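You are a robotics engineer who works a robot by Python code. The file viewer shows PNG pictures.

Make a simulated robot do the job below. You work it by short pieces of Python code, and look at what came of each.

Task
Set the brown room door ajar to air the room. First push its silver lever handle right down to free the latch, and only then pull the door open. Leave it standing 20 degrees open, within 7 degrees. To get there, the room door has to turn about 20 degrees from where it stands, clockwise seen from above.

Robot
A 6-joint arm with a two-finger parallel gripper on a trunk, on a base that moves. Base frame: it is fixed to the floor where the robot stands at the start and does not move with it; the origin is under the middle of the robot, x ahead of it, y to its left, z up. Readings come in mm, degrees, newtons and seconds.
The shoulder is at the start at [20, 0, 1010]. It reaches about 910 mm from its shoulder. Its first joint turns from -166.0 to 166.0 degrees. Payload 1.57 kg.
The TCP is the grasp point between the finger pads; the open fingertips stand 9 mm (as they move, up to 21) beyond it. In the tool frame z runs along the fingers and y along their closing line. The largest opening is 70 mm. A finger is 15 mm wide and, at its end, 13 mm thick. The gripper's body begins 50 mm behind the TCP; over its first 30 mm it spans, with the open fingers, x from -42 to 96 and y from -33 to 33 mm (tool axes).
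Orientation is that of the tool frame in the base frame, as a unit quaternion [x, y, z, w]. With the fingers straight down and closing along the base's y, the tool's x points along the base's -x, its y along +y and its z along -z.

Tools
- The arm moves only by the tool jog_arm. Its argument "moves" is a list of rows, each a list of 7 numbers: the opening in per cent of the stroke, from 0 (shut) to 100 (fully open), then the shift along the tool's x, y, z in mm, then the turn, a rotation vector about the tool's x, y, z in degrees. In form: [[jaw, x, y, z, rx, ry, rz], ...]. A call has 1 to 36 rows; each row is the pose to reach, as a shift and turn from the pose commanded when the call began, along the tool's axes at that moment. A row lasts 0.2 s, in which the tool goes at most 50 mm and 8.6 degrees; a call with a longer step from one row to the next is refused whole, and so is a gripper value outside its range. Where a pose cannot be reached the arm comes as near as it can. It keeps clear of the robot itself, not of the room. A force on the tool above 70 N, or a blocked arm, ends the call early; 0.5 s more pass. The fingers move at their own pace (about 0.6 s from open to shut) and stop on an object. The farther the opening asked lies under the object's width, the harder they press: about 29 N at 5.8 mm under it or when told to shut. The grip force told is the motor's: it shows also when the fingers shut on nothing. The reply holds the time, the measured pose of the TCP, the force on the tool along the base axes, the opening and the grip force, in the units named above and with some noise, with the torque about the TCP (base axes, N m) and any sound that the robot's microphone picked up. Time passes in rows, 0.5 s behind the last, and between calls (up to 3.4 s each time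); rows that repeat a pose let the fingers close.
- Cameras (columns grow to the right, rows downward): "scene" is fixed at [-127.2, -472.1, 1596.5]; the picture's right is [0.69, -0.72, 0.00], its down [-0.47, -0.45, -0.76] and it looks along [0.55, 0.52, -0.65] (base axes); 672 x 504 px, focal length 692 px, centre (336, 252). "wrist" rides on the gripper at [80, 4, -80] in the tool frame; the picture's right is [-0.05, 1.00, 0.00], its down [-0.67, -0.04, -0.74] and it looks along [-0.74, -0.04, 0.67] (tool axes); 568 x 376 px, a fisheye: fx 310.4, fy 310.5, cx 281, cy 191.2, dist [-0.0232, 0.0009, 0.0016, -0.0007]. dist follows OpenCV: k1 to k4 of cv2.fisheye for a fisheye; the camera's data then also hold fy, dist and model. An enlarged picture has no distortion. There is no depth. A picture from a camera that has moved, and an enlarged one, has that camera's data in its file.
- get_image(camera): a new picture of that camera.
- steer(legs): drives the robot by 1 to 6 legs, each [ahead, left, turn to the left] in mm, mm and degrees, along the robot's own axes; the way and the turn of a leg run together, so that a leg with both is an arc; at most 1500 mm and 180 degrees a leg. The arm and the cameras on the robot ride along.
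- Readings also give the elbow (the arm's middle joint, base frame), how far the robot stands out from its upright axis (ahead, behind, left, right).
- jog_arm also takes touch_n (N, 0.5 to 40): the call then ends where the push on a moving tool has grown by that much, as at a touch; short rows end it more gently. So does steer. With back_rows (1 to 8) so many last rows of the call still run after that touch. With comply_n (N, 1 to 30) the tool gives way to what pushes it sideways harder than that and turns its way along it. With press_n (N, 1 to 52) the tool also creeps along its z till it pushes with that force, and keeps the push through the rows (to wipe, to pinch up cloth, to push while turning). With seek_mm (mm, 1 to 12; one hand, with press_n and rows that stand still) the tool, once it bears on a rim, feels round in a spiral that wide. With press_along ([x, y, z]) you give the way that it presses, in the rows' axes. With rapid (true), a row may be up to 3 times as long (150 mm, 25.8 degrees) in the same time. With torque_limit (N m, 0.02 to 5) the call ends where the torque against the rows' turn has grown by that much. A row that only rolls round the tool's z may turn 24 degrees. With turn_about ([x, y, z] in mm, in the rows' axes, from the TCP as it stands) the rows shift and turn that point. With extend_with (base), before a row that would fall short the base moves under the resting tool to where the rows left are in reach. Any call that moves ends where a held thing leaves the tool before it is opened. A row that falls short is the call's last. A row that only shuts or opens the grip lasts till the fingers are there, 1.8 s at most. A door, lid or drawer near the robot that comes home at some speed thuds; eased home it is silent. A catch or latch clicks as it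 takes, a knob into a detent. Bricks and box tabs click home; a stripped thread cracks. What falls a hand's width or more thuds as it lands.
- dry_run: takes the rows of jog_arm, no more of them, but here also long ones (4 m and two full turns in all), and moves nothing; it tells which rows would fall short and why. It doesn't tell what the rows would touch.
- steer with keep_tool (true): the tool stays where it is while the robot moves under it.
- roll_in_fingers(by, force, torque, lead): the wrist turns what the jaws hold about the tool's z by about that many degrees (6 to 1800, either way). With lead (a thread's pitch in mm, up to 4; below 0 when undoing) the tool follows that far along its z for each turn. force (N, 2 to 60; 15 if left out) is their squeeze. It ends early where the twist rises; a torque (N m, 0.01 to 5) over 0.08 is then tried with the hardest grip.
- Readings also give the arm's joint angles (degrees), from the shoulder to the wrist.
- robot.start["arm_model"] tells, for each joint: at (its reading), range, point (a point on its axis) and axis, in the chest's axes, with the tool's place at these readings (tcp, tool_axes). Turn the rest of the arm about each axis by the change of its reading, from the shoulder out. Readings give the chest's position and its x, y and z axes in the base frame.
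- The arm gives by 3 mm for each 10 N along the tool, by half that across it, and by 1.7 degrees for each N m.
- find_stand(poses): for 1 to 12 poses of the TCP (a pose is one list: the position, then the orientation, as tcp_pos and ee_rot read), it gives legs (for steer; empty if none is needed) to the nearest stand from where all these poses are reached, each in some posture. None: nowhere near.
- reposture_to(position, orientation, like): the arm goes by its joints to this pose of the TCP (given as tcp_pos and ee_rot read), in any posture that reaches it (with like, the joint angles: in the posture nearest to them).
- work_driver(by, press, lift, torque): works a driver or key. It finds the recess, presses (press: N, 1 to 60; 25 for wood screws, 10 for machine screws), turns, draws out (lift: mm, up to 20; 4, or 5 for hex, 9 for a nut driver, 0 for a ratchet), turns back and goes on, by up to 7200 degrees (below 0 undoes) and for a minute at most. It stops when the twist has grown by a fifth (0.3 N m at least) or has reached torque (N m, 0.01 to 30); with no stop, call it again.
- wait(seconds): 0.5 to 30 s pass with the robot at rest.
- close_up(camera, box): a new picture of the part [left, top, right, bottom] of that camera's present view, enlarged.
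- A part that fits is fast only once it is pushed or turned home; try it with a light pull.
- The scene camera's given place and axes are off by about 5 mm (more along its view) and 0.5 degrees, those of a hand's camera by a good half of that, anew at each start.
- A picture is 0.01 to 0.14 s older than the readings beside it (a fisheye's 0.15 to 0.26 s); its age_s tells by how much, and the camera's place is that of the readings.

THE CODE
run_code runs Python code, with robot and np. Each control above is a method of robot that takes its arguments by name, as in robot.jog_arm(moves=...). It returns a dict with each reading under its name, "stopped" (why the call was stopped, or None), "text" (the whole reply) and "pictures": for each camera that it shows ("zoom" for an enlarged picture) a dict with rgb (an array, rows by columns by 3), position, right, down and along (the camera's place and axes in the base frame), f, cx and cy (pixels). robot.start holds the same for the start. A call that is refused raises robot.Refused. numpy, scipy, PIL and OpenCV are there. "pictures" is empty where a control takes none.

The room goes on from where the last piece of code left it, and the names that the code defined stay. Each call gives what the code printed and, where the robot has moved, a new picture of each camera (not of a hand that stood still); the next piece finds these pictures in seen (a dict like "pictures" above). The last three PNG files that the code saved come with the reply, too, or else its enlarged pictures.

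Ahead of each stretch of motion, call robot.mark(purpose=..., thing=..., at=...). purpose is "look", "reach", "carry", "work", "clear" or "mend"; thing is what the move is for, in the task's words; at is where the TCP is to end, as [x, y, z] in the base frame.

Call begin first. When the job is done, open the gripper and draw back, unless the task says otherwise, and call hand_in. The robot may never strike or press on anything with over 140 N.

Request:
begin()

```text
The code runs in /workdir/runs/start0.
clock: 0.0
tcp_pos: [263.5, -305.3, 1182.3]
ee_rot: [0.0, 1.0, 0.0, 0.0]
ft_force: [1.0, -0.2, 0.2]
wrist_torque: [0.02, -0.01, 0.05]
grip_width: 69.7
finger_force: 0.1
joint angles: [51.5, -1.5, 0.0, 97.1, 0.0, 84.4, -51.5]
elbow: [38.3, -21.9, 1370.9]
robot x, y, heading: [-0.7, -1.5, 0.1]
stands out: [375.0, 375.0, 335.0, 359.0]
chest position: [-0.1, -0.3, 1008.8]
chest axes: [[1.0, 0.0, -0.0006], [0.0, 1.0, 0.0002], [0.0006, -0.0002, 1.0]]
at 0 s; pictures: scene, wrist
```

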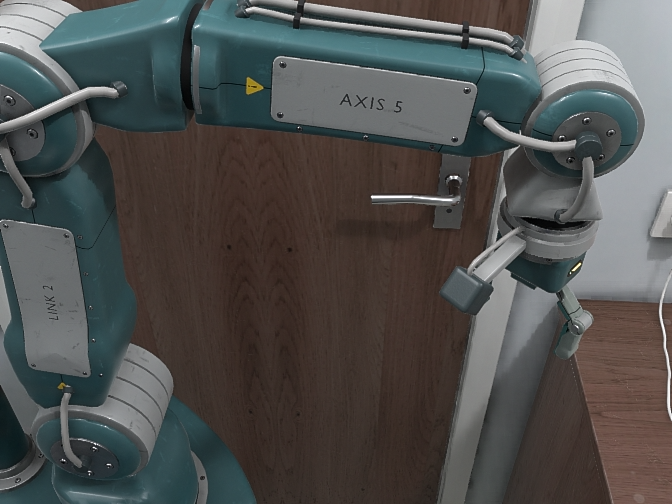

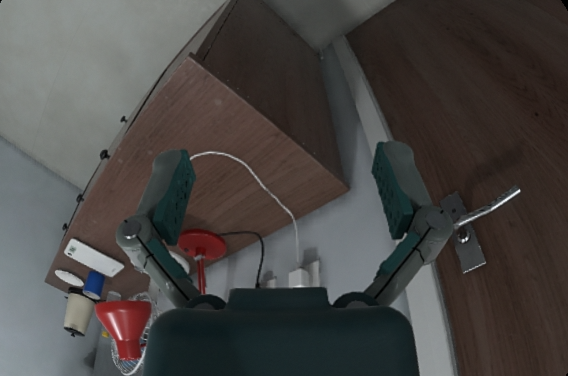

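```python
import json
s=robot.start
for k,v in s.items():
    if k=='pictures':
        for c,p in v.items():
            print(c,{kk:(vv if kk!='rgb' else vv.shape) for kk,vv in p.items()})
    else: print(k,v)
z1=robot.close_up(camera='scene',box=[360,140,500,245])
print(z1['text'])
z2=robot.close_up(camera='wrist',box=[420,160,550,290])
print(z2['text'])
for z in (z1,z2):
    print({kk:(vv if kk!='rgb' else vv.shape) for kk,vv in z['pictures']['zoom'].items()})
```

```text
stopped None
text clock: 0.0
tcp_pos: [263.5, -305.3, 1182.3]
ee_rot: [0.0, 1.0, 0.0, 0.0]
ft_force: [1.0, -0.2, 0.2]
wrist_torque: [0.02, -0.01, 0.05]
grip_width: 69.7
finger_force: 0.1
joint angles: [51.5, -1.5, 0.0, 97.1, 0.0, 84.4, -51.5]
elbow: [38.3, -21.9, 1370.9]
robot x, y, heading: [-0.7, -1.5, 0.1]
stands out: [375.0, 375.0, 335.0, 359.0]
chest position: [-0.1, -0.3, 1008.8]
chest axes: [[1.0, 0.0, -0.0006], [0.0, 1.0, 0.0002], [0.0006, -0.0002, 1.0]]
clock 0.0
tcp_pos [263.5, -305.3, 1182.3]
ee_rot [0.0, 1.0, 0.0, 0.0]
ft_force [1.0, -0.2, 0.2]
wrist_torque [0.02, -0.01, 0.05]
grip_width 69.7
finger_force 0.1
joint angles [51.5, -1.5, 0.0, 97.1, 0.0, 84.4, -51.5]
elbow [38.3, -21.9, 1370.9]
robot x, y, heading [-0.7, -1.5, 0.1]
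stands out [375.0, 375.0, 335.0, 359.0]
chest position [-0.1, -0.3, 1008.8]
chest axes [[1.0, 0.0, -0.0006], [0.0, 1.0, 0.0002], [0.0006, -0.0002, 1.0]]
scene {'position': array([-127.2, -472.1, 1596.5]), 'right': array([ 0.6893, -0.7245,  0.    ]), 'down': array([-0.4737, -0.4508, -0.7565]), 'along': array([ 0.5481,  0.5215, -0.6539]), 'f': 692.4, 'cx': 336.0, 'cy': 252.0, 'age_s': 0.138, 'rgb': (504, 672, 3)}
wrist {'position': array([ 181.5, -301. , 1266. ]), 'right': array([ 5.100e-02,  9.987e-01, -6.000e-04]), 'down': array([ 0.6675, -0.0336,  0.7438]), 'along': array([ 0.7429, -0.0383, -0.6684]), 'f': 310.4, 'cx': 281.0, 'cy': 191.2, 'fy': 310.5, 'dist': array([-0.0232,  0.0009,  0.0016, -0.0007]), 'model': 'fisheye', 'age_s': 0.172, 'rgb': (376, 568, 3)}
arm_model {'at': [51.52, -1.47, 0.0, 97.11, -0.01, 84.36, -51.52], 'range': [[-164.0, 164.0], [-84.0, 118.0], [0.0, 0.0], [2.0, 147.0], [-164.0, 164.0], [-115.0, 115.0], [-172.0, 172.0]], 'point': [[19.5, 0.1, -166.4], [19.4, 0.2, 1.1], [17.6, 2.4, 109.7], [37.1, -22.2, 364.2], [110.3, -114.4, 390.8], [261.0, -303.9, 367.0], [261.1, -303.9, 297.0]], 'axis': [[0.0006, -0.0002, -1.0], [0.7828, 0.6223, 0.0003], [0.0, 0.0, 0.0], [0.7828, 0.6223, 0.0003], [0.6193, -0.779, -0.0978], [0.7828, 0.6223, 0.0002], [0.0005, -0.0003, -1.0]], 'slides': [False, False, False, False, False, False, False], 'tcp': [261.1, -304.0, 175.9], 'tool_axes': [[-1.0, 0.0, -0.0005], [0.0, 1.0, -0.0003], [0.0005, -0.0003, -1.0]]}
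4.80 times; it has an f, cx and cy of its own
2.28 times; it has an f, cx and cy of its own
{'position': array([-127.2, -472.1, 1596.5]), 'right': array([ 0.6893, -0.7245,  0.    ]), 'down': array([-0.4737, -0.4508, -0.7565]), 'along': array([ 0.5481,  0.5215, -0.6539]), 'f': 3323.3, 'cx': -115.2, 'cy': 537.6, 'age_s': 0.138, 'rgb': (504, 672, 3)}
{'position': array([ 181.5, -301. , 1266. ]), 'right': array([ 5.100e-02,  9.987e-01, -6.000e-04]), 'down': array([ 0.6675, -0.0336,  0.7438]), 'along': array([ 0.7429, -0.0383, -0.6684]), 'f': 706.7, 'cx': -342.8, 'cy': 166.6, 'age_s': 0.172, 'rgb': (568, 568, 3)}
at 0 s; pictures: 002_zoom.png, 003_zoom.png
```

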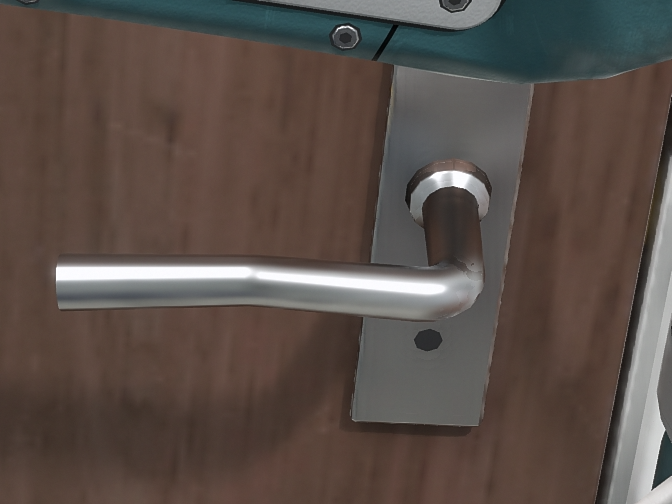

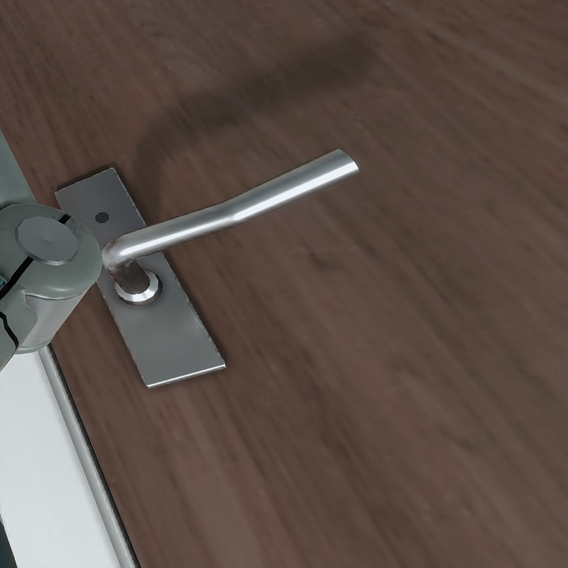

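```python
import cv2
from PIL import Image
from scipy.spatial.transform import Rotation as R
np.set_printoptions(precision=2,suppress=True)
def ray(p,u,v):
    if p.get('model')=='fisheye':
        K=np.array([[p['f'],0,p['cx']],[0,p['fy'],p['cy']],[0,0,1.]])
        x,y=cv2.fisheye.undistortPoints(np.array([[[u,v]]],float),K,np.array(p['dist']))[0,0]
    else:
        x=(u-p['cx'])/p['f'];y=(v-p['cy'])/p['f']
    d=np.array(p['right'])*x+np.array(p['down'])*y+np.array(p['along'])
    return np.array(p['position'],float),d/np.linalg.norm(d)
def tri(*rs):
    A=np.zeros((3,3));b=np.zeros(3)
    for o,d in rs:
        M=np.eye(3)-np.outer(d,d);A+=M;b+=M@o
    X=np.linalg.solve(A,b)
    return X,[round(float(np.linalg.norm(np.cross(X-o,d))),1) for o,d in rs]
def proj(p,X):
    d=np.array(X,float)-p['position']
    c=np.array([d@p['right'],d@p['down'],d@p['along']])
    if p.get('model')=='fisheye':
        r=np.hypot(c[0],c[1]);th=np.arctan2(r,c[2]);k=p['dist']
        td=th*(1+k[0]*th**2+k[1]*th**4+k[2]*th**6+k[3]*th**8)
        return np.array([p['cx']+p['f']*td*c[0]/r,p['cy']+p['fy']*td*c[1]/r])
    return np.array([p['cx']+p['f']*c[0]/c[2],p['cy']+p['f']*c[1]/c[2]])
def onplane(r,P,n):
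    o,d=r;n=np.array(n,float);return o+d*((np.array(P)-o)@n)/(d@n)
A=z1['pictures']['zoom'];B=z2['pictures']['zoom']
pts={'tip':((57,282),(349,160)),'bend':((252,281),(231,212)),'corner':((457,292),(116,253)),'key':((428,340),(102,217)),'bl':((351,421),(112,167)),'br':((479,426),(55,191)),'rose':((450,200),(137,285))}
P={}
for k,(a,b) in pts.items():
    X,e=tri(ray(A,*a),ray(B,*b));P[k]=X;print(k,X,e)
S0=s['pictures']['scene'];W0=s['pictures']['wrist']
Image.fromarray(S0['rgb']).resize((1344,1008),Image.LANCZOS).save('s.png')
Image.fromarray(W0['rgb']).resize((1420,940),Image.LANCZOS).save('w.png')
```

```text
tip [ 440.02    4.61 1047.67] [3.0, 3.0]
bend [ 465.25  -41.26 1057.55] [4.2, 4.2]
corner [ 505.62  -78.32 1052.1 ] [5.6, 5.6]
key [ 535.71  -53.32 1005.49] [5.0, 5.0]
bl [508.4  -50.1  988.93] [3.8, 3.8]
br [536.77 -73.18 983.7 ] [5.5, 5.5]
rose [ 548.51  -45.58 1045.35] [5.4, 5.4]
at 0 s; pictures: s.png, w.png
```

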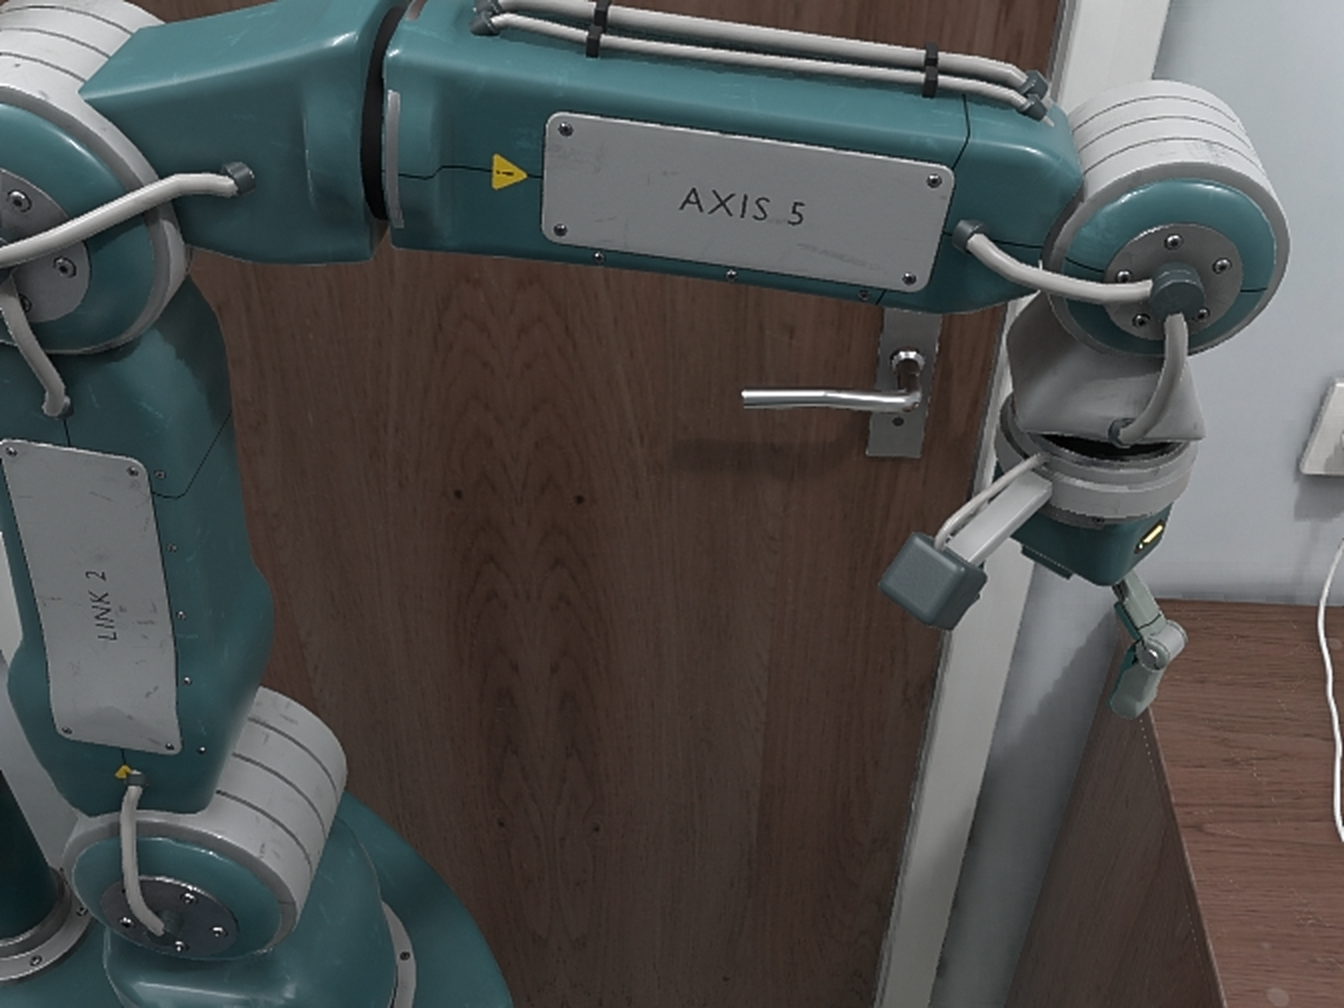

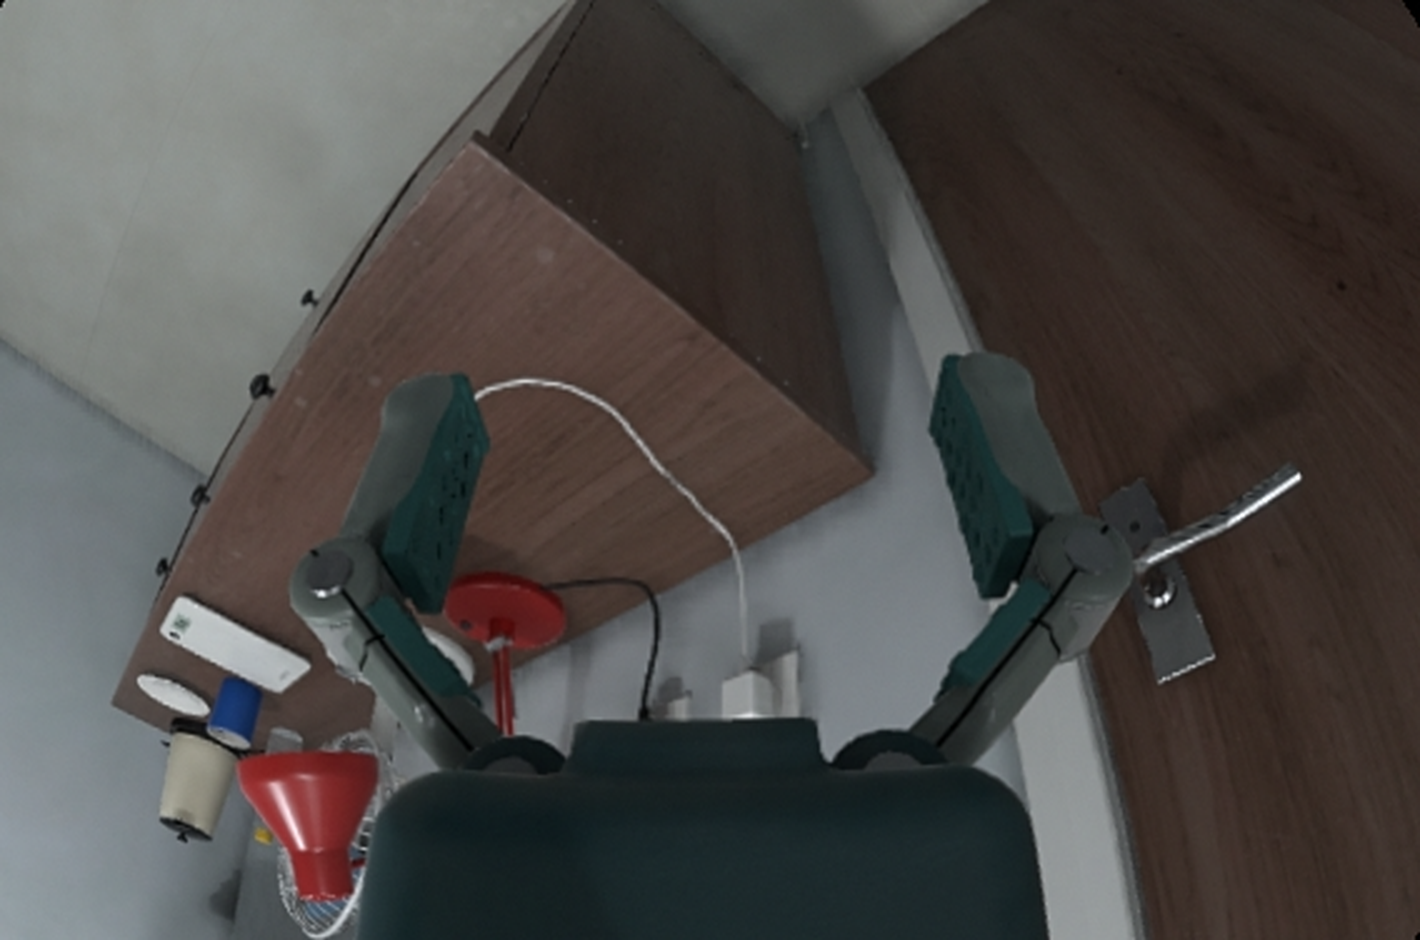

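```python
z3=robot.close_up(camera='wrist',box=[290,0,420,100])['pictures']['zoom']
z4=robot.close_up(camera='scene',box=[0,280,300,504])['pictures']['zoom']
z5=robot.close_up(camera='scene',box=[400,280,672,504])['pictures']['zoom']
for z in (z3,z4,z5): print(z['rgb'].shape,z['f'],z['cx'],z['cy'])
```

```text
(568, 568, 3) 1048.1 -31.6 855.0
(504, 672, 3) 1550.9 752.6 -60.5
(504, 672, 3) 1557.8 -84.0 -63.0
at 0 s; pictures: 004_zoom.png, 005_zoom.png, 006_zoom.png
```

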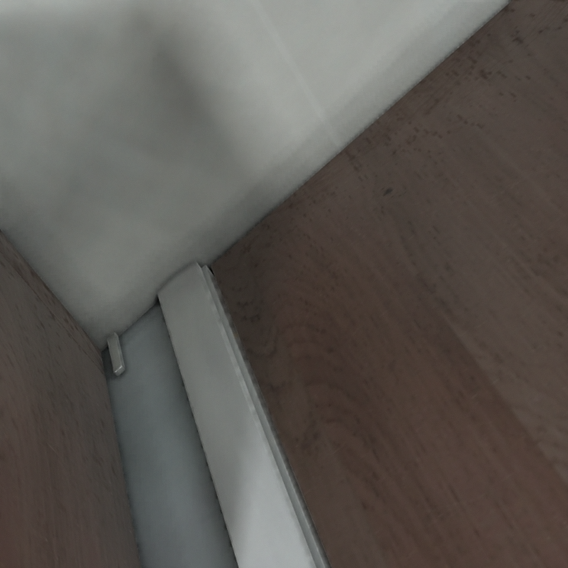

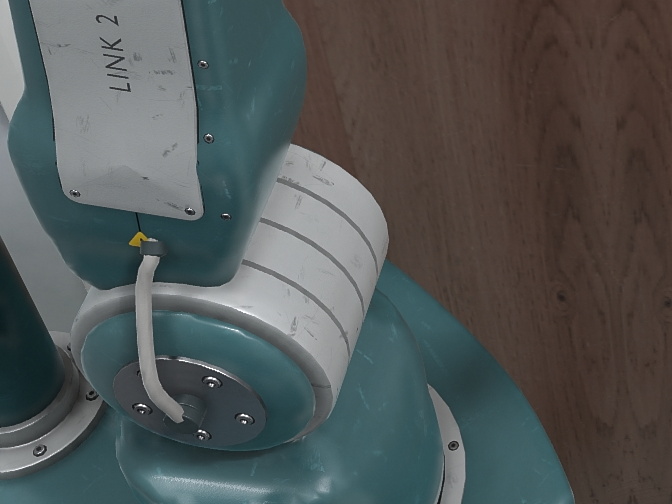

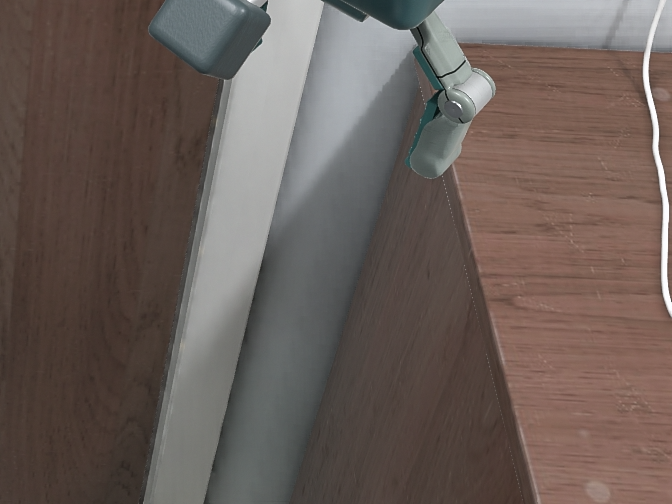

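```python
Z=np.array([0,0,1.])
for zz in (0,8):
    a=onplane(ray(z3,209,265),[0,0,zz],Z);b=onplane(ray(z3,510,1),[0,0,zz],Z)
    print('door foot',a,b,np.degrees(np.arctan2(*(b-a)[1::-1])))
print('frame foot',onplane(ray(z3,158,293),[0,0,0],Z),onplane(ray(z3,197,262),[0,0,0],Z))
# sideboard back-left corner
X,e=tri(ray(z5,417,45),ray(W0,873/2.5,470/2.5));print(X,e)
h=X[2]
for uv in [(873,470),(472,138),(112,703),(580,635),(700,572)]:
    print(uv,onplane(ray(W0,uv[0]/2.5-.3,uv[1]/2.5-.3),[0,0,h],Z))
for uv in [(470,43),(640,51),(455,170),(537,500)]:
    print(uv,onplane(ray(z5,*uv),[0,0,h],Z))
# knots on door
print(tri(ray(S0,579/2-.25,499/2-.25),ray(W0,1341/2.5-.3,286/2.5-.3)))
print(tri(ray(S0,596/2-.25,829/2-.25),ray(W0,1119/2.5-.3,72/2.5-.3)))
# plate top edge direction
a=onplane(ray(B,226,366),[0,0,1110],Z);b=onplane(ray(B,148,387),[0,0,1110],Z);print(a,b,np.degrees(np.arctan2(*(a-b)[1::-1])))
a=onplane(ray(A,351,421),[0,0,986],Z);b=onplane(ray(A,479,426),[0,0,986],Z);print(a,b,np.degrees(np.arctan2(*(a-b)[1::-1])))
```

```text
door foot [622.65 -56.62   0.  ] [405.32 200.68   0.  ] 130.18612722290106
door foot [619.86 -58.16   8.  ] [403.91 197.51   8.  ] 130.1861272229011
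frame foot [ 649.08 -110.77    0.  ] [618.89 -70.27   0.  ]
[ 810.15 -144.98  697.55] [0.4, 0.4]
(873, 470) [ 808.33 -146.21  697.55]
(472, 138) [ 401.46 -495.74  697.55]
(112, 703) [ 1596.59 -1892.87   697.55]
(580, 635) [1144.29 -530.24  697.55]
(700, 572) [ 990.37 -346.75  697.55]
(470, 43) [ 842.64 -174.94  697.55]
(640, 51) [ 929.59 -279.71  697.55]
(455, 170) [ 711.63 -233.73  697.55]
(537, 500) [ 504.56 -404.47  697.55]
(array([404.58, 132.89, 906.76]), [1.4, 1.4])
(array([403.54, 136.17, 492.73]), [2.5, 2.5])
[ 511.94  -44.05 1110.  ] [ 533.78  -70.73 1110.  ] 129.3054652433989
[516.44 -48.13 986.  ] [540.37 -76.66 986.  ] 129.98752820974786
at 0 s; pictures: none, as the robot has not moved
```

```python
from scipy.optimize import least_squares
am=s['arm_model']
q_at=np.array(am['at']);PT=np.array(am['point']);AX=np.array(am['axis']);RG=np.array(am['range'])
T0=np.array(am['tcp']);R0=np.array(am['tool_axes']).T
def fk(q,pts=False):
    Rm=np.eye(3);t=np.zeros(3);out=[]
    for i in range(7):
        out.append(Rm@PT[i]+t)
        if i==2: continue
        Ri=R.from_rotvec(AX[i]/np.linalg.norm(AX[i])*np.radians(q[i]-q_at[i])).as_matrix()
        t=t+Rm@(PT[i]-Ri@PT[i]);Rm=Rm@Ri
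    return (Rm@T0+t,Rm@R0,out) if pts else (Rm@T0+t,Rm@R0)
idx=[0,1,3,4,5,6]
def ik(p,Rt,q0):
    def f(x):
        q=np.zeros(7);q[idx]=x;a,b=fk(q)
        return np.r_[a-p,200*R.from_matrix(b@Rt.T).as_rotvec()]
    r=least_squares(f,np.array(q0,float)[idx],bounds=(RG[idx,0],RG[idx,1]))
    q=np.zeros(7);q[idx]=r.x;return q,round(float(np.linalg.norm(r.fun)),1)
def nu(deg):
    a=np.radians(deg);return np.array([np.cos(a),np.sin(a),0]),np.array([-np.sin(a),np.cos(a),0])
N,U=nu(40)
def W(n,u,z): return n*N+u*U+z*Z
def NU(X): return np.array([X@N,X@U,X[2]])
for k,(a,b) in pts.items():
    d={'tip':368,'bend':372,'corner':378}.get(k,430)
    print(k,NU(onplane(ray(A,*a),W(d,0,0),N)),NU(onplane(ray(B,*b),W(d,0,0),N)))
print('left frame',[NU(onplane(ray(S0,*uv),W(437,0,0),N)) for uv in [(3,320),(25,420),(97,140),(130,320)]])
print('floor seen',[NU(onplane(ray(W0,*uv),[0,0,0],Z)) for uv in [(3,3),(100,0),(220,0),(0,135),(83,190)]])
for sgn in (1,-1):
  Rg=np.column_stack([sgn*U,np.cross(N,sgn*U),N])
  for bn,bu in [(-300,-60),(-360,-100)]:
    ch=W(bn,bu,1008.8);G=W(375,-330,1018);piv=W(375,-395,1018);H=W(437,400,0)
    print('sgn',sgn,'base',bn,bu)
    q=[0,40,0,90,0,-40,0]
    for name,lev,op,back in [('pre',0,0,110),('grasp',0,0,0),('down',40,0,0),('pull',40,4,0),('up',0,8,0),('open',0,20,0),('clear',0,20,90)]:
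        Rl=R.from_rotvec(-N*np.radians(lev)).as_matrix();Ro=R.from_rotvec(-Z*np.radians(op)).as_matrix()
        p=H+Ro@(piv+Rl@(G-piv)-H);Rt=Ro@Rl@Rg;p=p-back*Rt[:,2]
        q,e=ik(p-ch,Rt,q);print('  ',name,NU(p),q.round(0),e)
```

```text
tip [ 368.   -281.21 1029.97] [ 368.   -272.25 1029.34]
bend [ 372.   -336.92 1029.94] [ 372.   -325.16 1031.38]
corner [ 378.   -396.28 1024.33] [ 378.   -383.23 1027.21]
key [ 430.   -397.2   967.27] [ 430.   -384.93  970.09]
bl [ 430.   -376.42  933.92] [ 430.   -364.92  936.63]
br [ 430.   -416.84  933.91] [ 430.   -403.85  936.25]
rose [ 430.   -398.15 1020.2 ] [ 430.   -385.46 1023.89]
left frame [array([437.  , 383.3 , 673.43]), array([437.  , 435.49, 362.69]), array([ 437.  ,  117.83, 1065.75]), array([437.  , 143.91, 689.13])]
floor seen [array([-1016.13, -1367.85,     0.  ]), array([ -460.79, -1038.79,     0.  ]), array([ -23.5 , -709.13,    0.  ]), array([ -789.87, -2346.23,     0.  ]), array([    4.08, -2335.79,     0.  ])]
sgn 1 base -300 -60
   pre [ 265. -330. 1018.] [ -4.  31.   0. 117. -40. -64. 110.] 0.0
   grasp [ 375. -330. 1018.] [-11.  41.   0.  97. -37. -54. 114.] 0.0
   down [ 375.   -345.21  976.22] [-10.  47.   0.  95. -37. -57.  72.] 0.0
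   pull [ 323.17 -339.07  976.22] [ -9.  41.   0. 107. -31. -62.  66.] 0.0
   up [ 274.01 -314.27 1018.  ] [-10.  30.   0. 120. -25. -62. 103.] 0.0
   open [ 129.06 -264.77 1018.  ] [-11.  16.   0. 147. -10. -73.  93.] 10.4
   clear [  44.49 -233.99 1018.  ] [  5.  12.   0. 147. -41. -71. 104.] 92.1
sgn 1 base -360 -100
   pre [ 265. -330. 1018.] [-13.  34.   0. 111. -32. -59. 108.] 0.0
   grasp [ 375. -330. 1018.] [-18.  46.   0.  88. -31. -48. 112.] 0.0
   down [ 375.   -345.21  976.22] [-16.  51.   0.  86. -31. -51.  71.] 0.0
   pull [ 323.17 -339.07  976.22] [-16.  44.   0.  99. -24. -56.  64.] 0.0
   up [ 274.01 -314.27 1018.  ] [-18.  33.   0. 112. -17. -57. 100.] 0.0
   open [ 129.06 -264.77 1018.  ] [-24.  18.   0. 142.   4. -70.  89.] 0.0
   clear [  44.49 -233.99 1018.  ] [-27.  14.   0. 147.  11. -70.  87.] 59.4
sgn -1 base -300 -60
   pre [ 265. -330. 1018.] [ -4.  31.   0. 117. -40. -64. -70.] 0.0
   grasp [ 375. -330. 1018.] [-11.  41.   0.  97. -37. -54. -66.] 0.0
   down [ 375.   -345.21  976.22] [ -10.   47.    0.   95.  -37.  -57. -108.] 0.0
   pull [ 323.17 -339.07  976.22] [  -9.   41.    0.  107.  -31.  -62. -114.] 0.0
   up [ 274.01 -314.27 1018.  ] [-10.  30.   0. 120. -25. -62. -77.] 0.0
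   open [ 129.06 -264.77 1018.  ] [-11.  16.   0. 147. -10. -73. -87.] 10.4
   clear [  44.49 -233.99 1018.  ] [  5.  12.   0. 147. -41. -71. -76.] 92.2
sgn -1 base -360 -100
   pre [ 265. -330. 1018.] [-13.  34.   0. 111. -32. -59. -72.] 0.0
   grasp [ 375. -330. 1018.] [-18.  46.   0.  88. -31. -48. -68.] 0.0
   down [ 375.   -345.21  976.22] [ -16.   51.    0.   86.  -31.  -51. -109.] 0.0
   pull [ 323.17 -339.07  976.22] [ -16.   44.    0.   99.  -24.  -56. -116.] 0.0
   up [ 274.01 -314.27 1018.  ] [-18.  33.   0. 112. -17. -57. -80.] 0.0
   open [ 129.06 -264.77 1018.  ] [-24.  18.   0. 142.   4. -70. -91.] 0.0
   clear [  44.49 -233.99 1018.  ] [-27.  14.   0. 147.  11. -70. -94.] 59.4
at 0 s; pictures: none, as the robot has not moved
```

```python
def show(r):
    for k in ['stopped','clock','tcp_pos','ee_rot','ft_force','wrist_torque','grip_width','finger_force','joint angles','robot x, y, heading']:
        print(k,r.get(k))
d=-400*N
robot.mark(purpose='reach',thing='silver lever handle of the room door',at=(np.array(s['tcp_pos'])+d).round(0).tolist())
r=robot.steer(legs=[[float(d[0]),float(d[1]),0]])
print(r['text'])
for c,p in r['pictures'].items(): print(c,{kk:(vv if kk!='rgb' else vv.shape) for kk,vv in p.items()})
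```

```text
clock: 2.6
tcp_pos: [253.4, -311.2, 1183.5]
ee_rot: [0.0, 1.0, 0.0, -0.001]
ft_force: [0.3, 0.0, 0.9]
wrist_torque: [0.0, 0.0, -0.02]
grip_width: 69.7
finger_force: 0.0
joint angles: [51.5, -1.5, 0.0, 97.1, 0.0, 84.4, -51.5]
elbow: [32.0, -31.1, 1374.6]
robot x, y, heading: [-6.2, -2.2, -0.3]
stands out: [375.0, 374.0, 334.0, 359.0]
chest position: [-7.3, -6.4, 1009.5]
chest axes: [[1.0, -0.0001, -0.0006], [0.0001, 1.0, 0.0001], [0.0006, -0.0001, 1.0]]
stops so far: 1
stopped in leg 1: the robot was blocked (the scanner: something stands in the base's way); the commanded pose is now the measured one
at 3 s; pictures: scene, wrist
```

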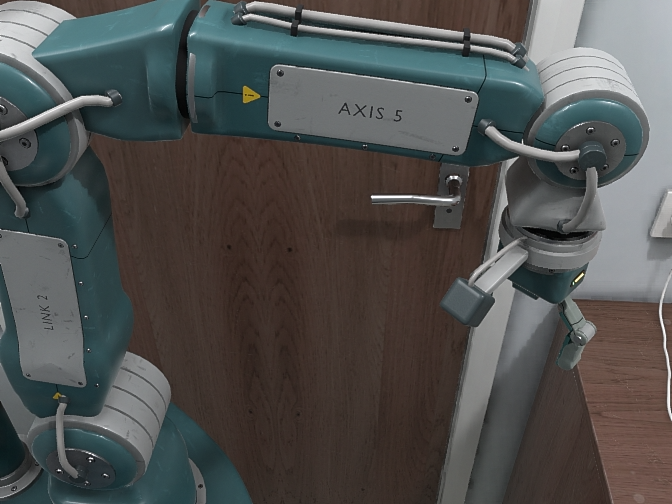

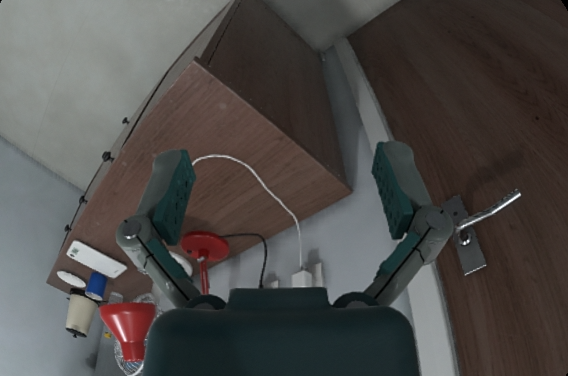

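```python
W1=r['pictures'].get('wrist',seen['wrist']);S1=seen['scene'];r1=r
robot.mark(purpose='look',thing='floor behind the base, to get out of the room door\'s swing',at=r['tcp_pos'])
rows=[[100,0,0,0,0,0,a] for a in (12,34,57,80,103,126,149,165,170)]
r=robot.jog_arm(moves=rows)
print(r['text'])
```

```text
clock: 5.6
tcp_pos: [252.4, -312.0, 1184.4]
ee_rot: [0.996, 0.089, -0.001, -0.002]
ft_force: [0.2, 0.9, 0.6]
wrist_torque: [0.0, 0.0, 0.0]
grip_width: 69.7
finger_force: 0.1
joint angles: [51.7, -1.5, 0.0, 96.9, 0.1, 84.8, 118.1]
elbow: [29.5, -29.5, 1372.2]
joints allow a turn about the tool's z of: [50.0, -290.0]
robot x, y, heading: [-6.2, -2.1, -0.3]
stands out: [375.0, 374.0, 334.0, 360.0]
chest position: [-7.3, -6.4, 1009.5]
chest axes: [[1.0, -0.0001, -0.0006], [0.0001, 1.0, 0.0002], [0.0006, -0.0002, 1.0]]
stops so far: 1
at 6 s; pictures: scene, wrist
```

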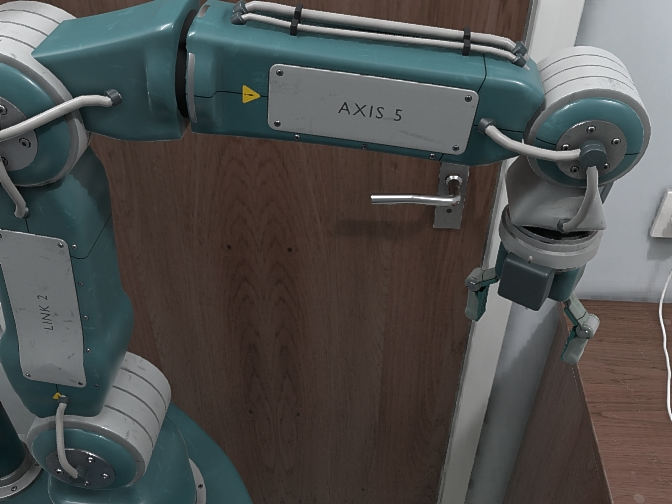

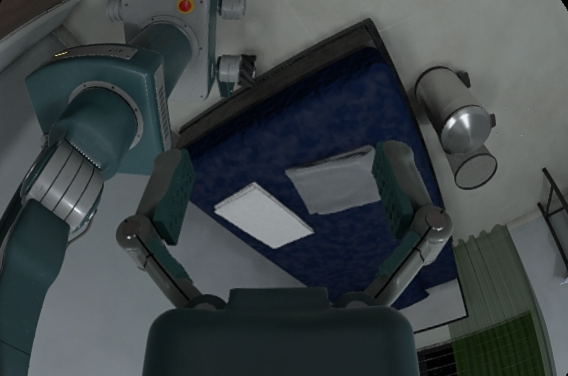

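```python
W2=seen['wrist'];S2=seen['scene'];r2=r
print({kk:(vv if kk!='rgb' else vv.shape) for kk,vv in W2.items()})
def bright(im,g=0.6): return (255*(im/255.)**g).astype(np.uint8)
Image.fromarray(bright(W2['rgb'])).resize((1704,1128),Image.LANCZOS).save('w.png')
z6=robot.close_up(camera='wrist',box=[130,0,300,170])['pictures']['zoom']
z7=robot.close_up(camera='wrist',box=[290,0,510,200])['pictures']['zoom']
Image.fromarray(bright(z6['rgb'])).resize((1136,1136),Image.LANCZOS).save('a.png')
Image.fromarray(bright(z7['rgb'])).resize((1136,1136),Image.LANCZOS).save('b.png')
```

```text
{'position': array([ 332.7, -301.9, 1265.9]), 'right': array([ 0.12, -0.99, -0.  ]), 'down': array([-0.66, -0.09,  0.74]), 'along': array([-0.74, -0.09, -0.67]), 'f': 310.4, 'cx': 281.0, 'cy': 191.2, 'fy': 310.5, 'dist': array([-0.02,  0.  ,  0.  , -0.  ]), 'model': 'fisheye', 'age_s': 0.173, 'rgb': (376, 568, 3)}
at 6 s; pictures: w.png, a.png, b.png
```

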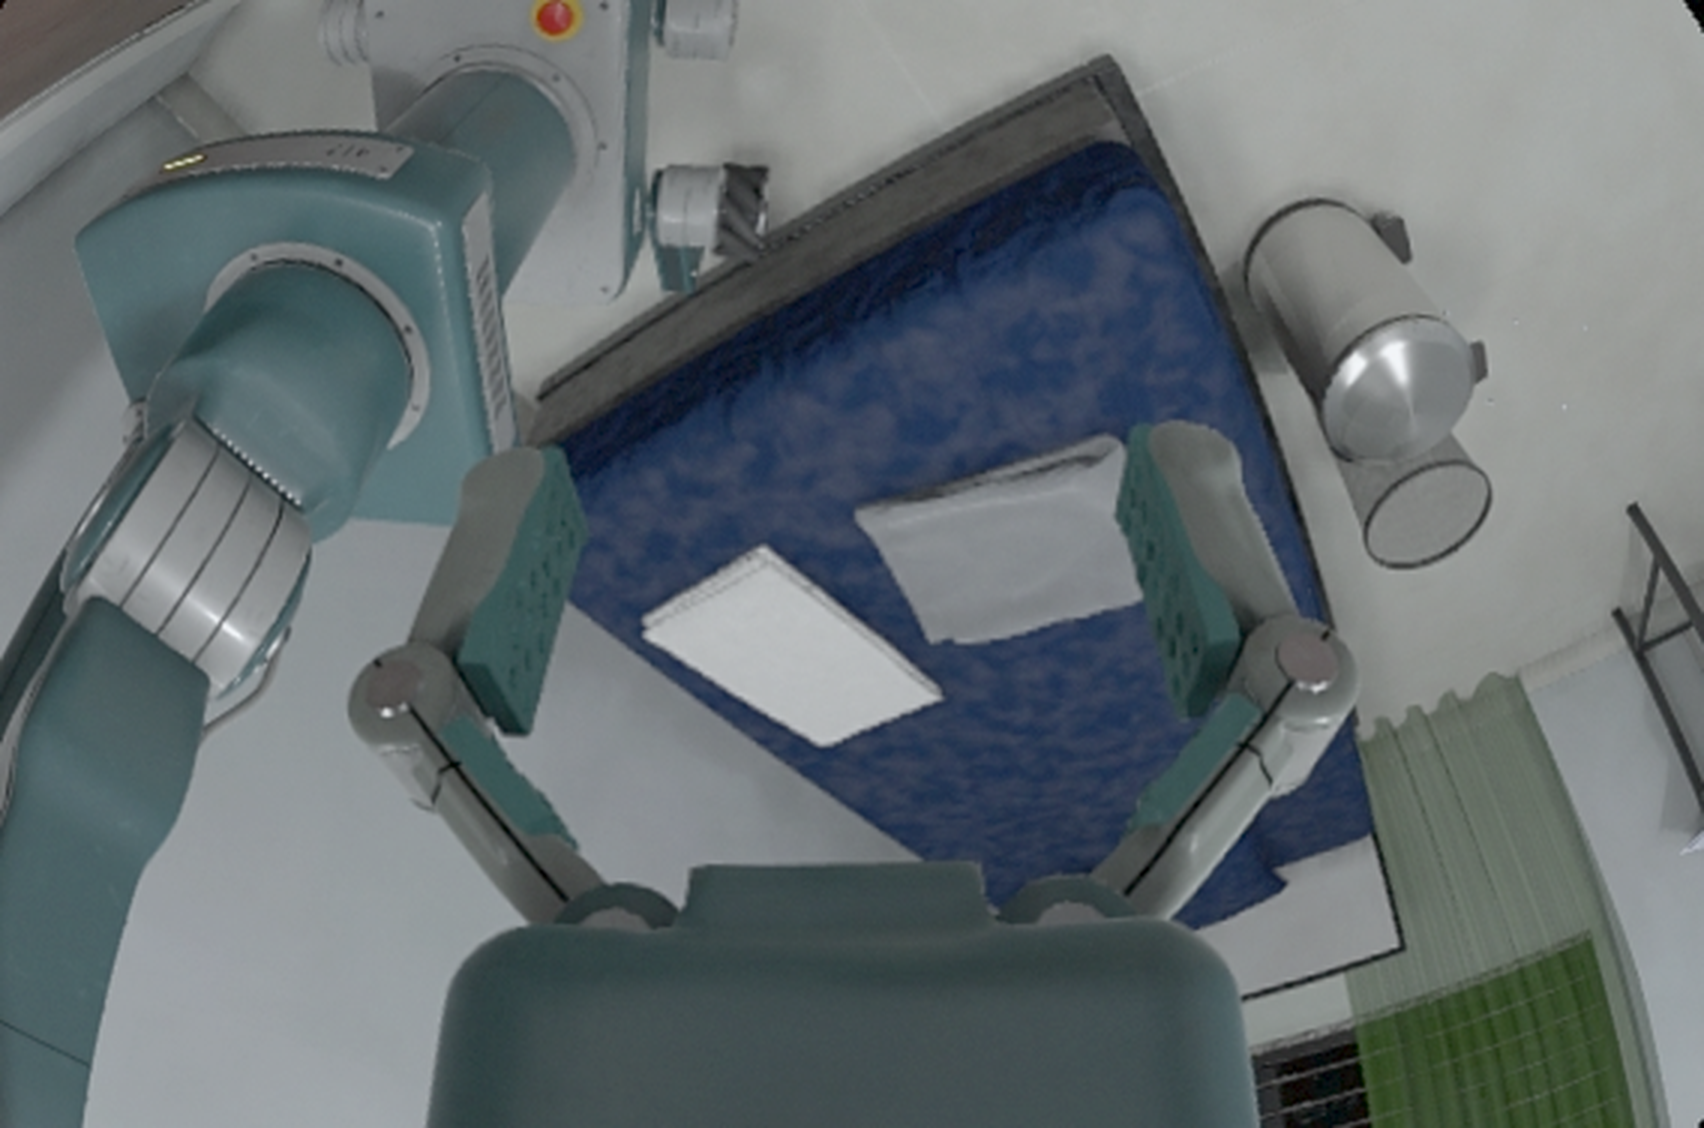

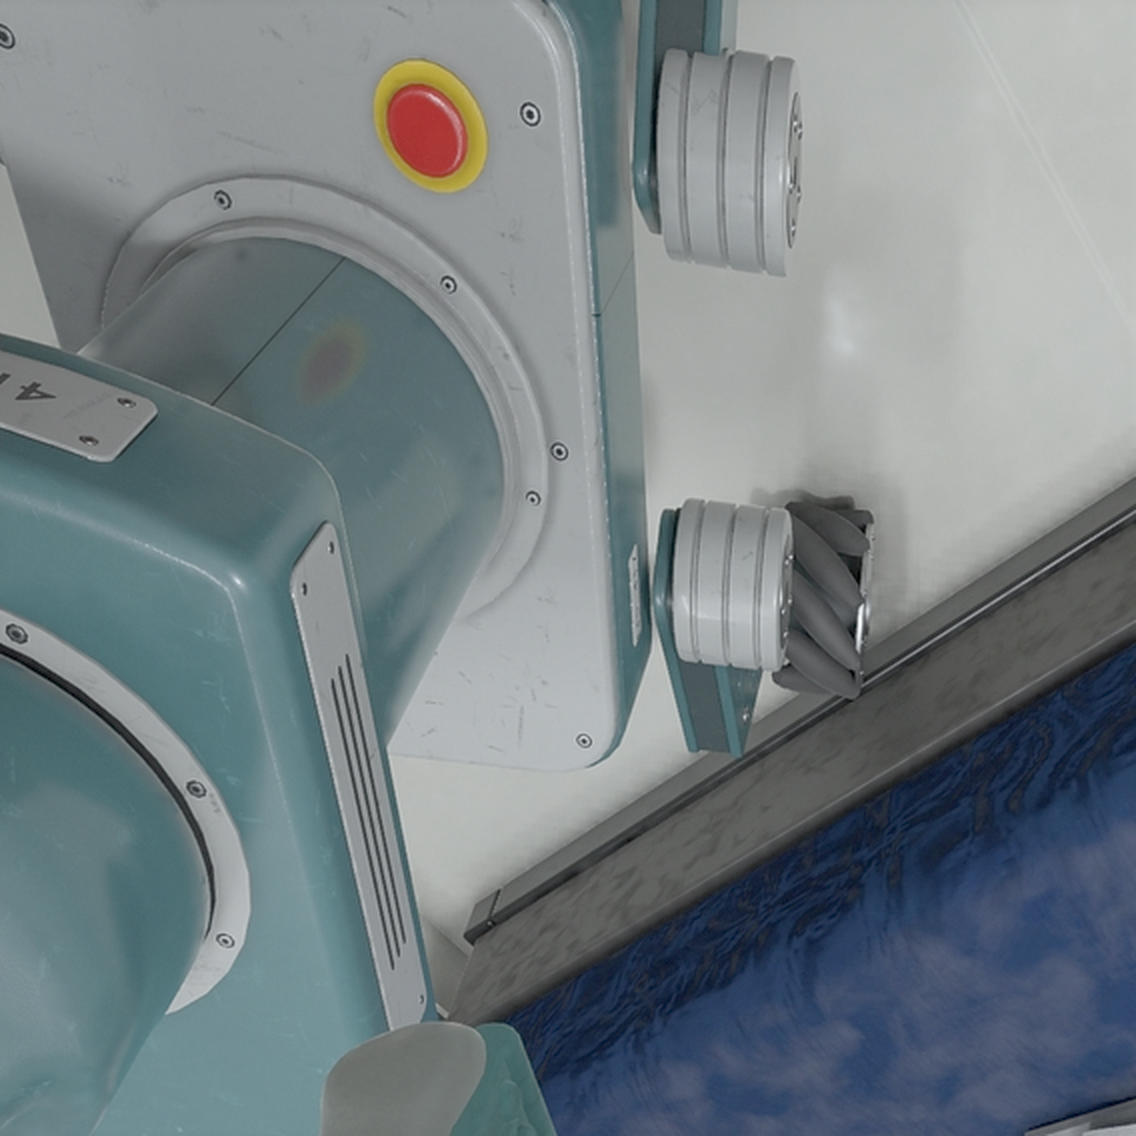

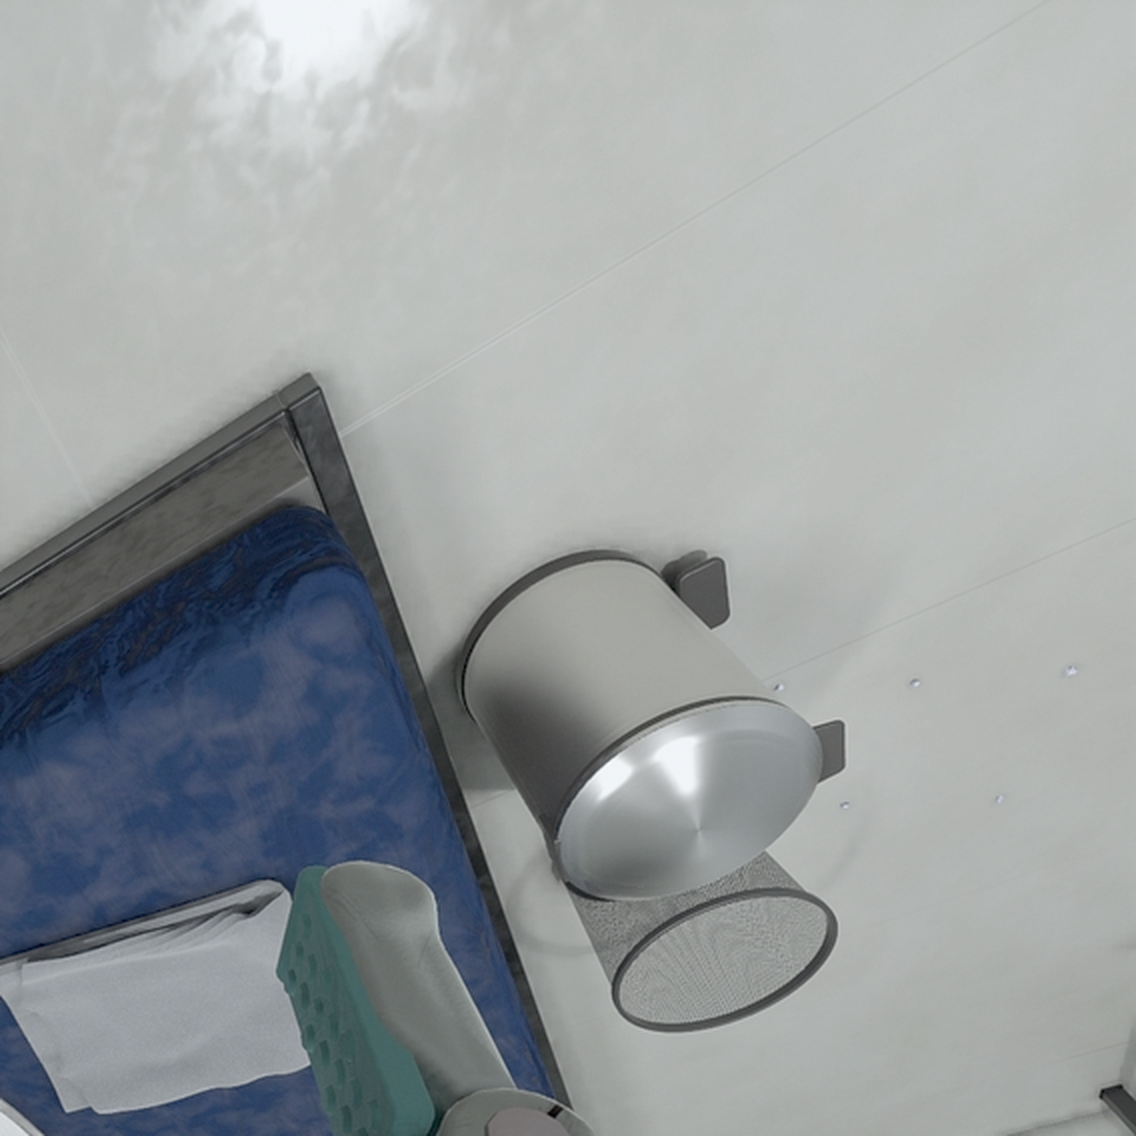

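```python
def at(p,uv,z,sc=1):
    X=onplane(ray(p,(uv[0]+.5)/sc-.5,(uv[1]+.5)/sc-.5),[0,0,z],Z);return X
def rep(name,p,uv,zs,sc):
    print(name,' | '.join('z%d xy%s nu%s'%(z,at(p,uv,z,sc)[:2].round(0),NU(at(p,uv,z,sc))[:2].round(0)) for z in zs))
rep('bed corner bottom',z7,(310,373),[0],2)
rep('bed corner top',z7,(320,390),[20,40,60],2)
rep('bed foot bottom',z7,(0,569),[0],2)
rep('bed foot bottom',z6,(1135,478),[0],2)
rep('bed foot bottom L',z6,(477,903),[0],2)
rep('mattress corner',z7,(340,565),[200,300,400],2)
rep('bed side',z7,(570,1090),[30,50],2)
rep('wheel hub',z6,(868,600),[60,80,100],2)
rep('wheel rear outer',z6,(858,697),[80,120,150],2)
rep('wheel front outer',z6,(872,512),[30,60,80],2)
rep('knee',z6,(742,755),[150,200,250],2)
rep('body RR',z6,(605,755),[300,350,400],2)
rep('body FR',z6,(560,10),[300,350,400],2)
rep('room corner',W2,(190,75),[0],3)
rep('left wall foot',W2,(243,133),[0],3)
rep('left wall foot',z6,(422,917),[0],2)
rep('door frame foot',W2,(240,5),[0],3)
rep('bin',z7,(600,550),[0],2)
rep('pedal',z7,(722,560),[20],2)
rep('tile line',z7,(343,433),[0],2);rep('tile line',z7,(1040,3),[0],2)
for uv in [(0,120),(100,58),(205,0)]:
    print('door hinge edge',NU(onplane(ray(W2,uv[0]/3-.33,uv[1]/3-.33),W(437,0,0),N)))
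z8=robot.close_up(camera='wrist',box=[0,0,100,80])['pictures']['zoom']
Image.fromarray(bright(z8['rgb'])).resize((1136,1136),Image.LANCZOS).save('a.png')
for nm,uv in [('back corner',(873,470)),('front corner',(472,138)),('far front',(112,703))]:
    rep('sb '+nm,W0,uv,[750,785],2.5)
rep('sb foot',W0,(797,135),[0],2.5);rep('sb foot',W0,(660,2),[0],2.5)
```

```text
bed corner bottom z0 xy[  42. -704.] nu[-421. -566.]
bed corner top z20 xy[  32. -714.] nu[-434. -568.] | z40 xy[  37. -707.] nu[-426. -566.] | z60 xy[  42. -701.] nu[-418. -564.]
bed foot bottom z0 xy[-208. -402.] nu[-418. -175.]
bed foot bottom z0 xy[-160. -464.] nu[-421. -253.]
bed foot bottom L z0 xy[-639.  103.] nu[-424.  490.]
mattress corner z200 xy[ -74. -735.] nu[-529. -515.] | z300 xy[ -36. -694.] nu[-474. -509.] | z400 xy[   2. -654.] nu[-419. -502.]
bed side z30 xy[-1044. -1638.] nu[-1853.  -584.] | z50 xy[-1021. -1617.] nu[-1822.  -582.]
wheel hub z60 xy[-256. -263.] nu[-365.  -37.] | z80 xy[-246. -264.] nu[-358.  -44.] | z100 xy[-236. -264.] nu[-351.  -51.]
wheel rear outer z80 xy[-329. -260.] nu[-419.   12.] | z120 xy[-307. -262.] nu[-403.   -3.] | z150 xy[-290. -263.] nu[-391.  -15.]
wheel front outer z30 xy[-199. -261.] nu[-320.  -72.] | z60 xy[-186. -262.] nu[-311.  -81.] | z80 xy[-178. -263.] nu[-305.  -87.]
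knee z150 xy[-351. -174.] nu[-381.   93.] | z200 xy[-321. -179.] nu[-361.   69.] | z250 xy[-290. -185.] nu[-341.   45.]
body RR z300 xy[-271.  -97.] nu[-270.  100.] | z350 xy[-240. -107.] nu[-253.   72.] | z400 xy[-209. -118.] nu[-236.   44.]
body FR z300 xy[ 142. -102.] nu[  43. -169.] | z350 xy[ 152. -112.] nu[  44. -183.] | z400 xy[ 162. -122.] nu[  45. -198.]
room corner z0 xy[-35. 691.] nu[417. 552.]
left wall foot z0 xy[-151.  602.] nu[272. 558.]
left wall foot z0 xy[-664.  159.] nu[-406.  549.]
door frame foot z0 xy[ 70. 570.] nu[420. 392.]
bin z0 xy[  -94. -1122.] nu[-793. -800.]
pedal z20 xy[  -79. -1262.] nu[-872. -915.]
tile line z0 xy[ -10. -762.] nu[-497. -577.]
tile line z0 xy[  390. -1232.] nu[ -493. -1194.]
door hinge edge [437.   327.71 560.54]
door hinge edge [437.   339.34 368.44]
door hinge edge [437.   345.76 123.16]
sb back corner z750 xy[ 750. -160.] nu[ 472. -605.] | z785 xy[ 712. -170.] nu[ 436. -588.]
sb front corner z750 xy[ 381. -478.] nu[ -15. -611.] | z785 xy[ 368. -466.] nu[ -18. -593.]
sb far front z750 xy[ 1466. -1746.] nu[    1. -2280.] | z785 xy[ 1379. -1648.] nu[   -3. -2149.]
sb foot z0 xy[ 712. -167.] nu[ 438. -586.]
sb foot z0 xy[ 459. -384.] nu[ 104. -589.]
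at 6 s; pictures: a.png
```

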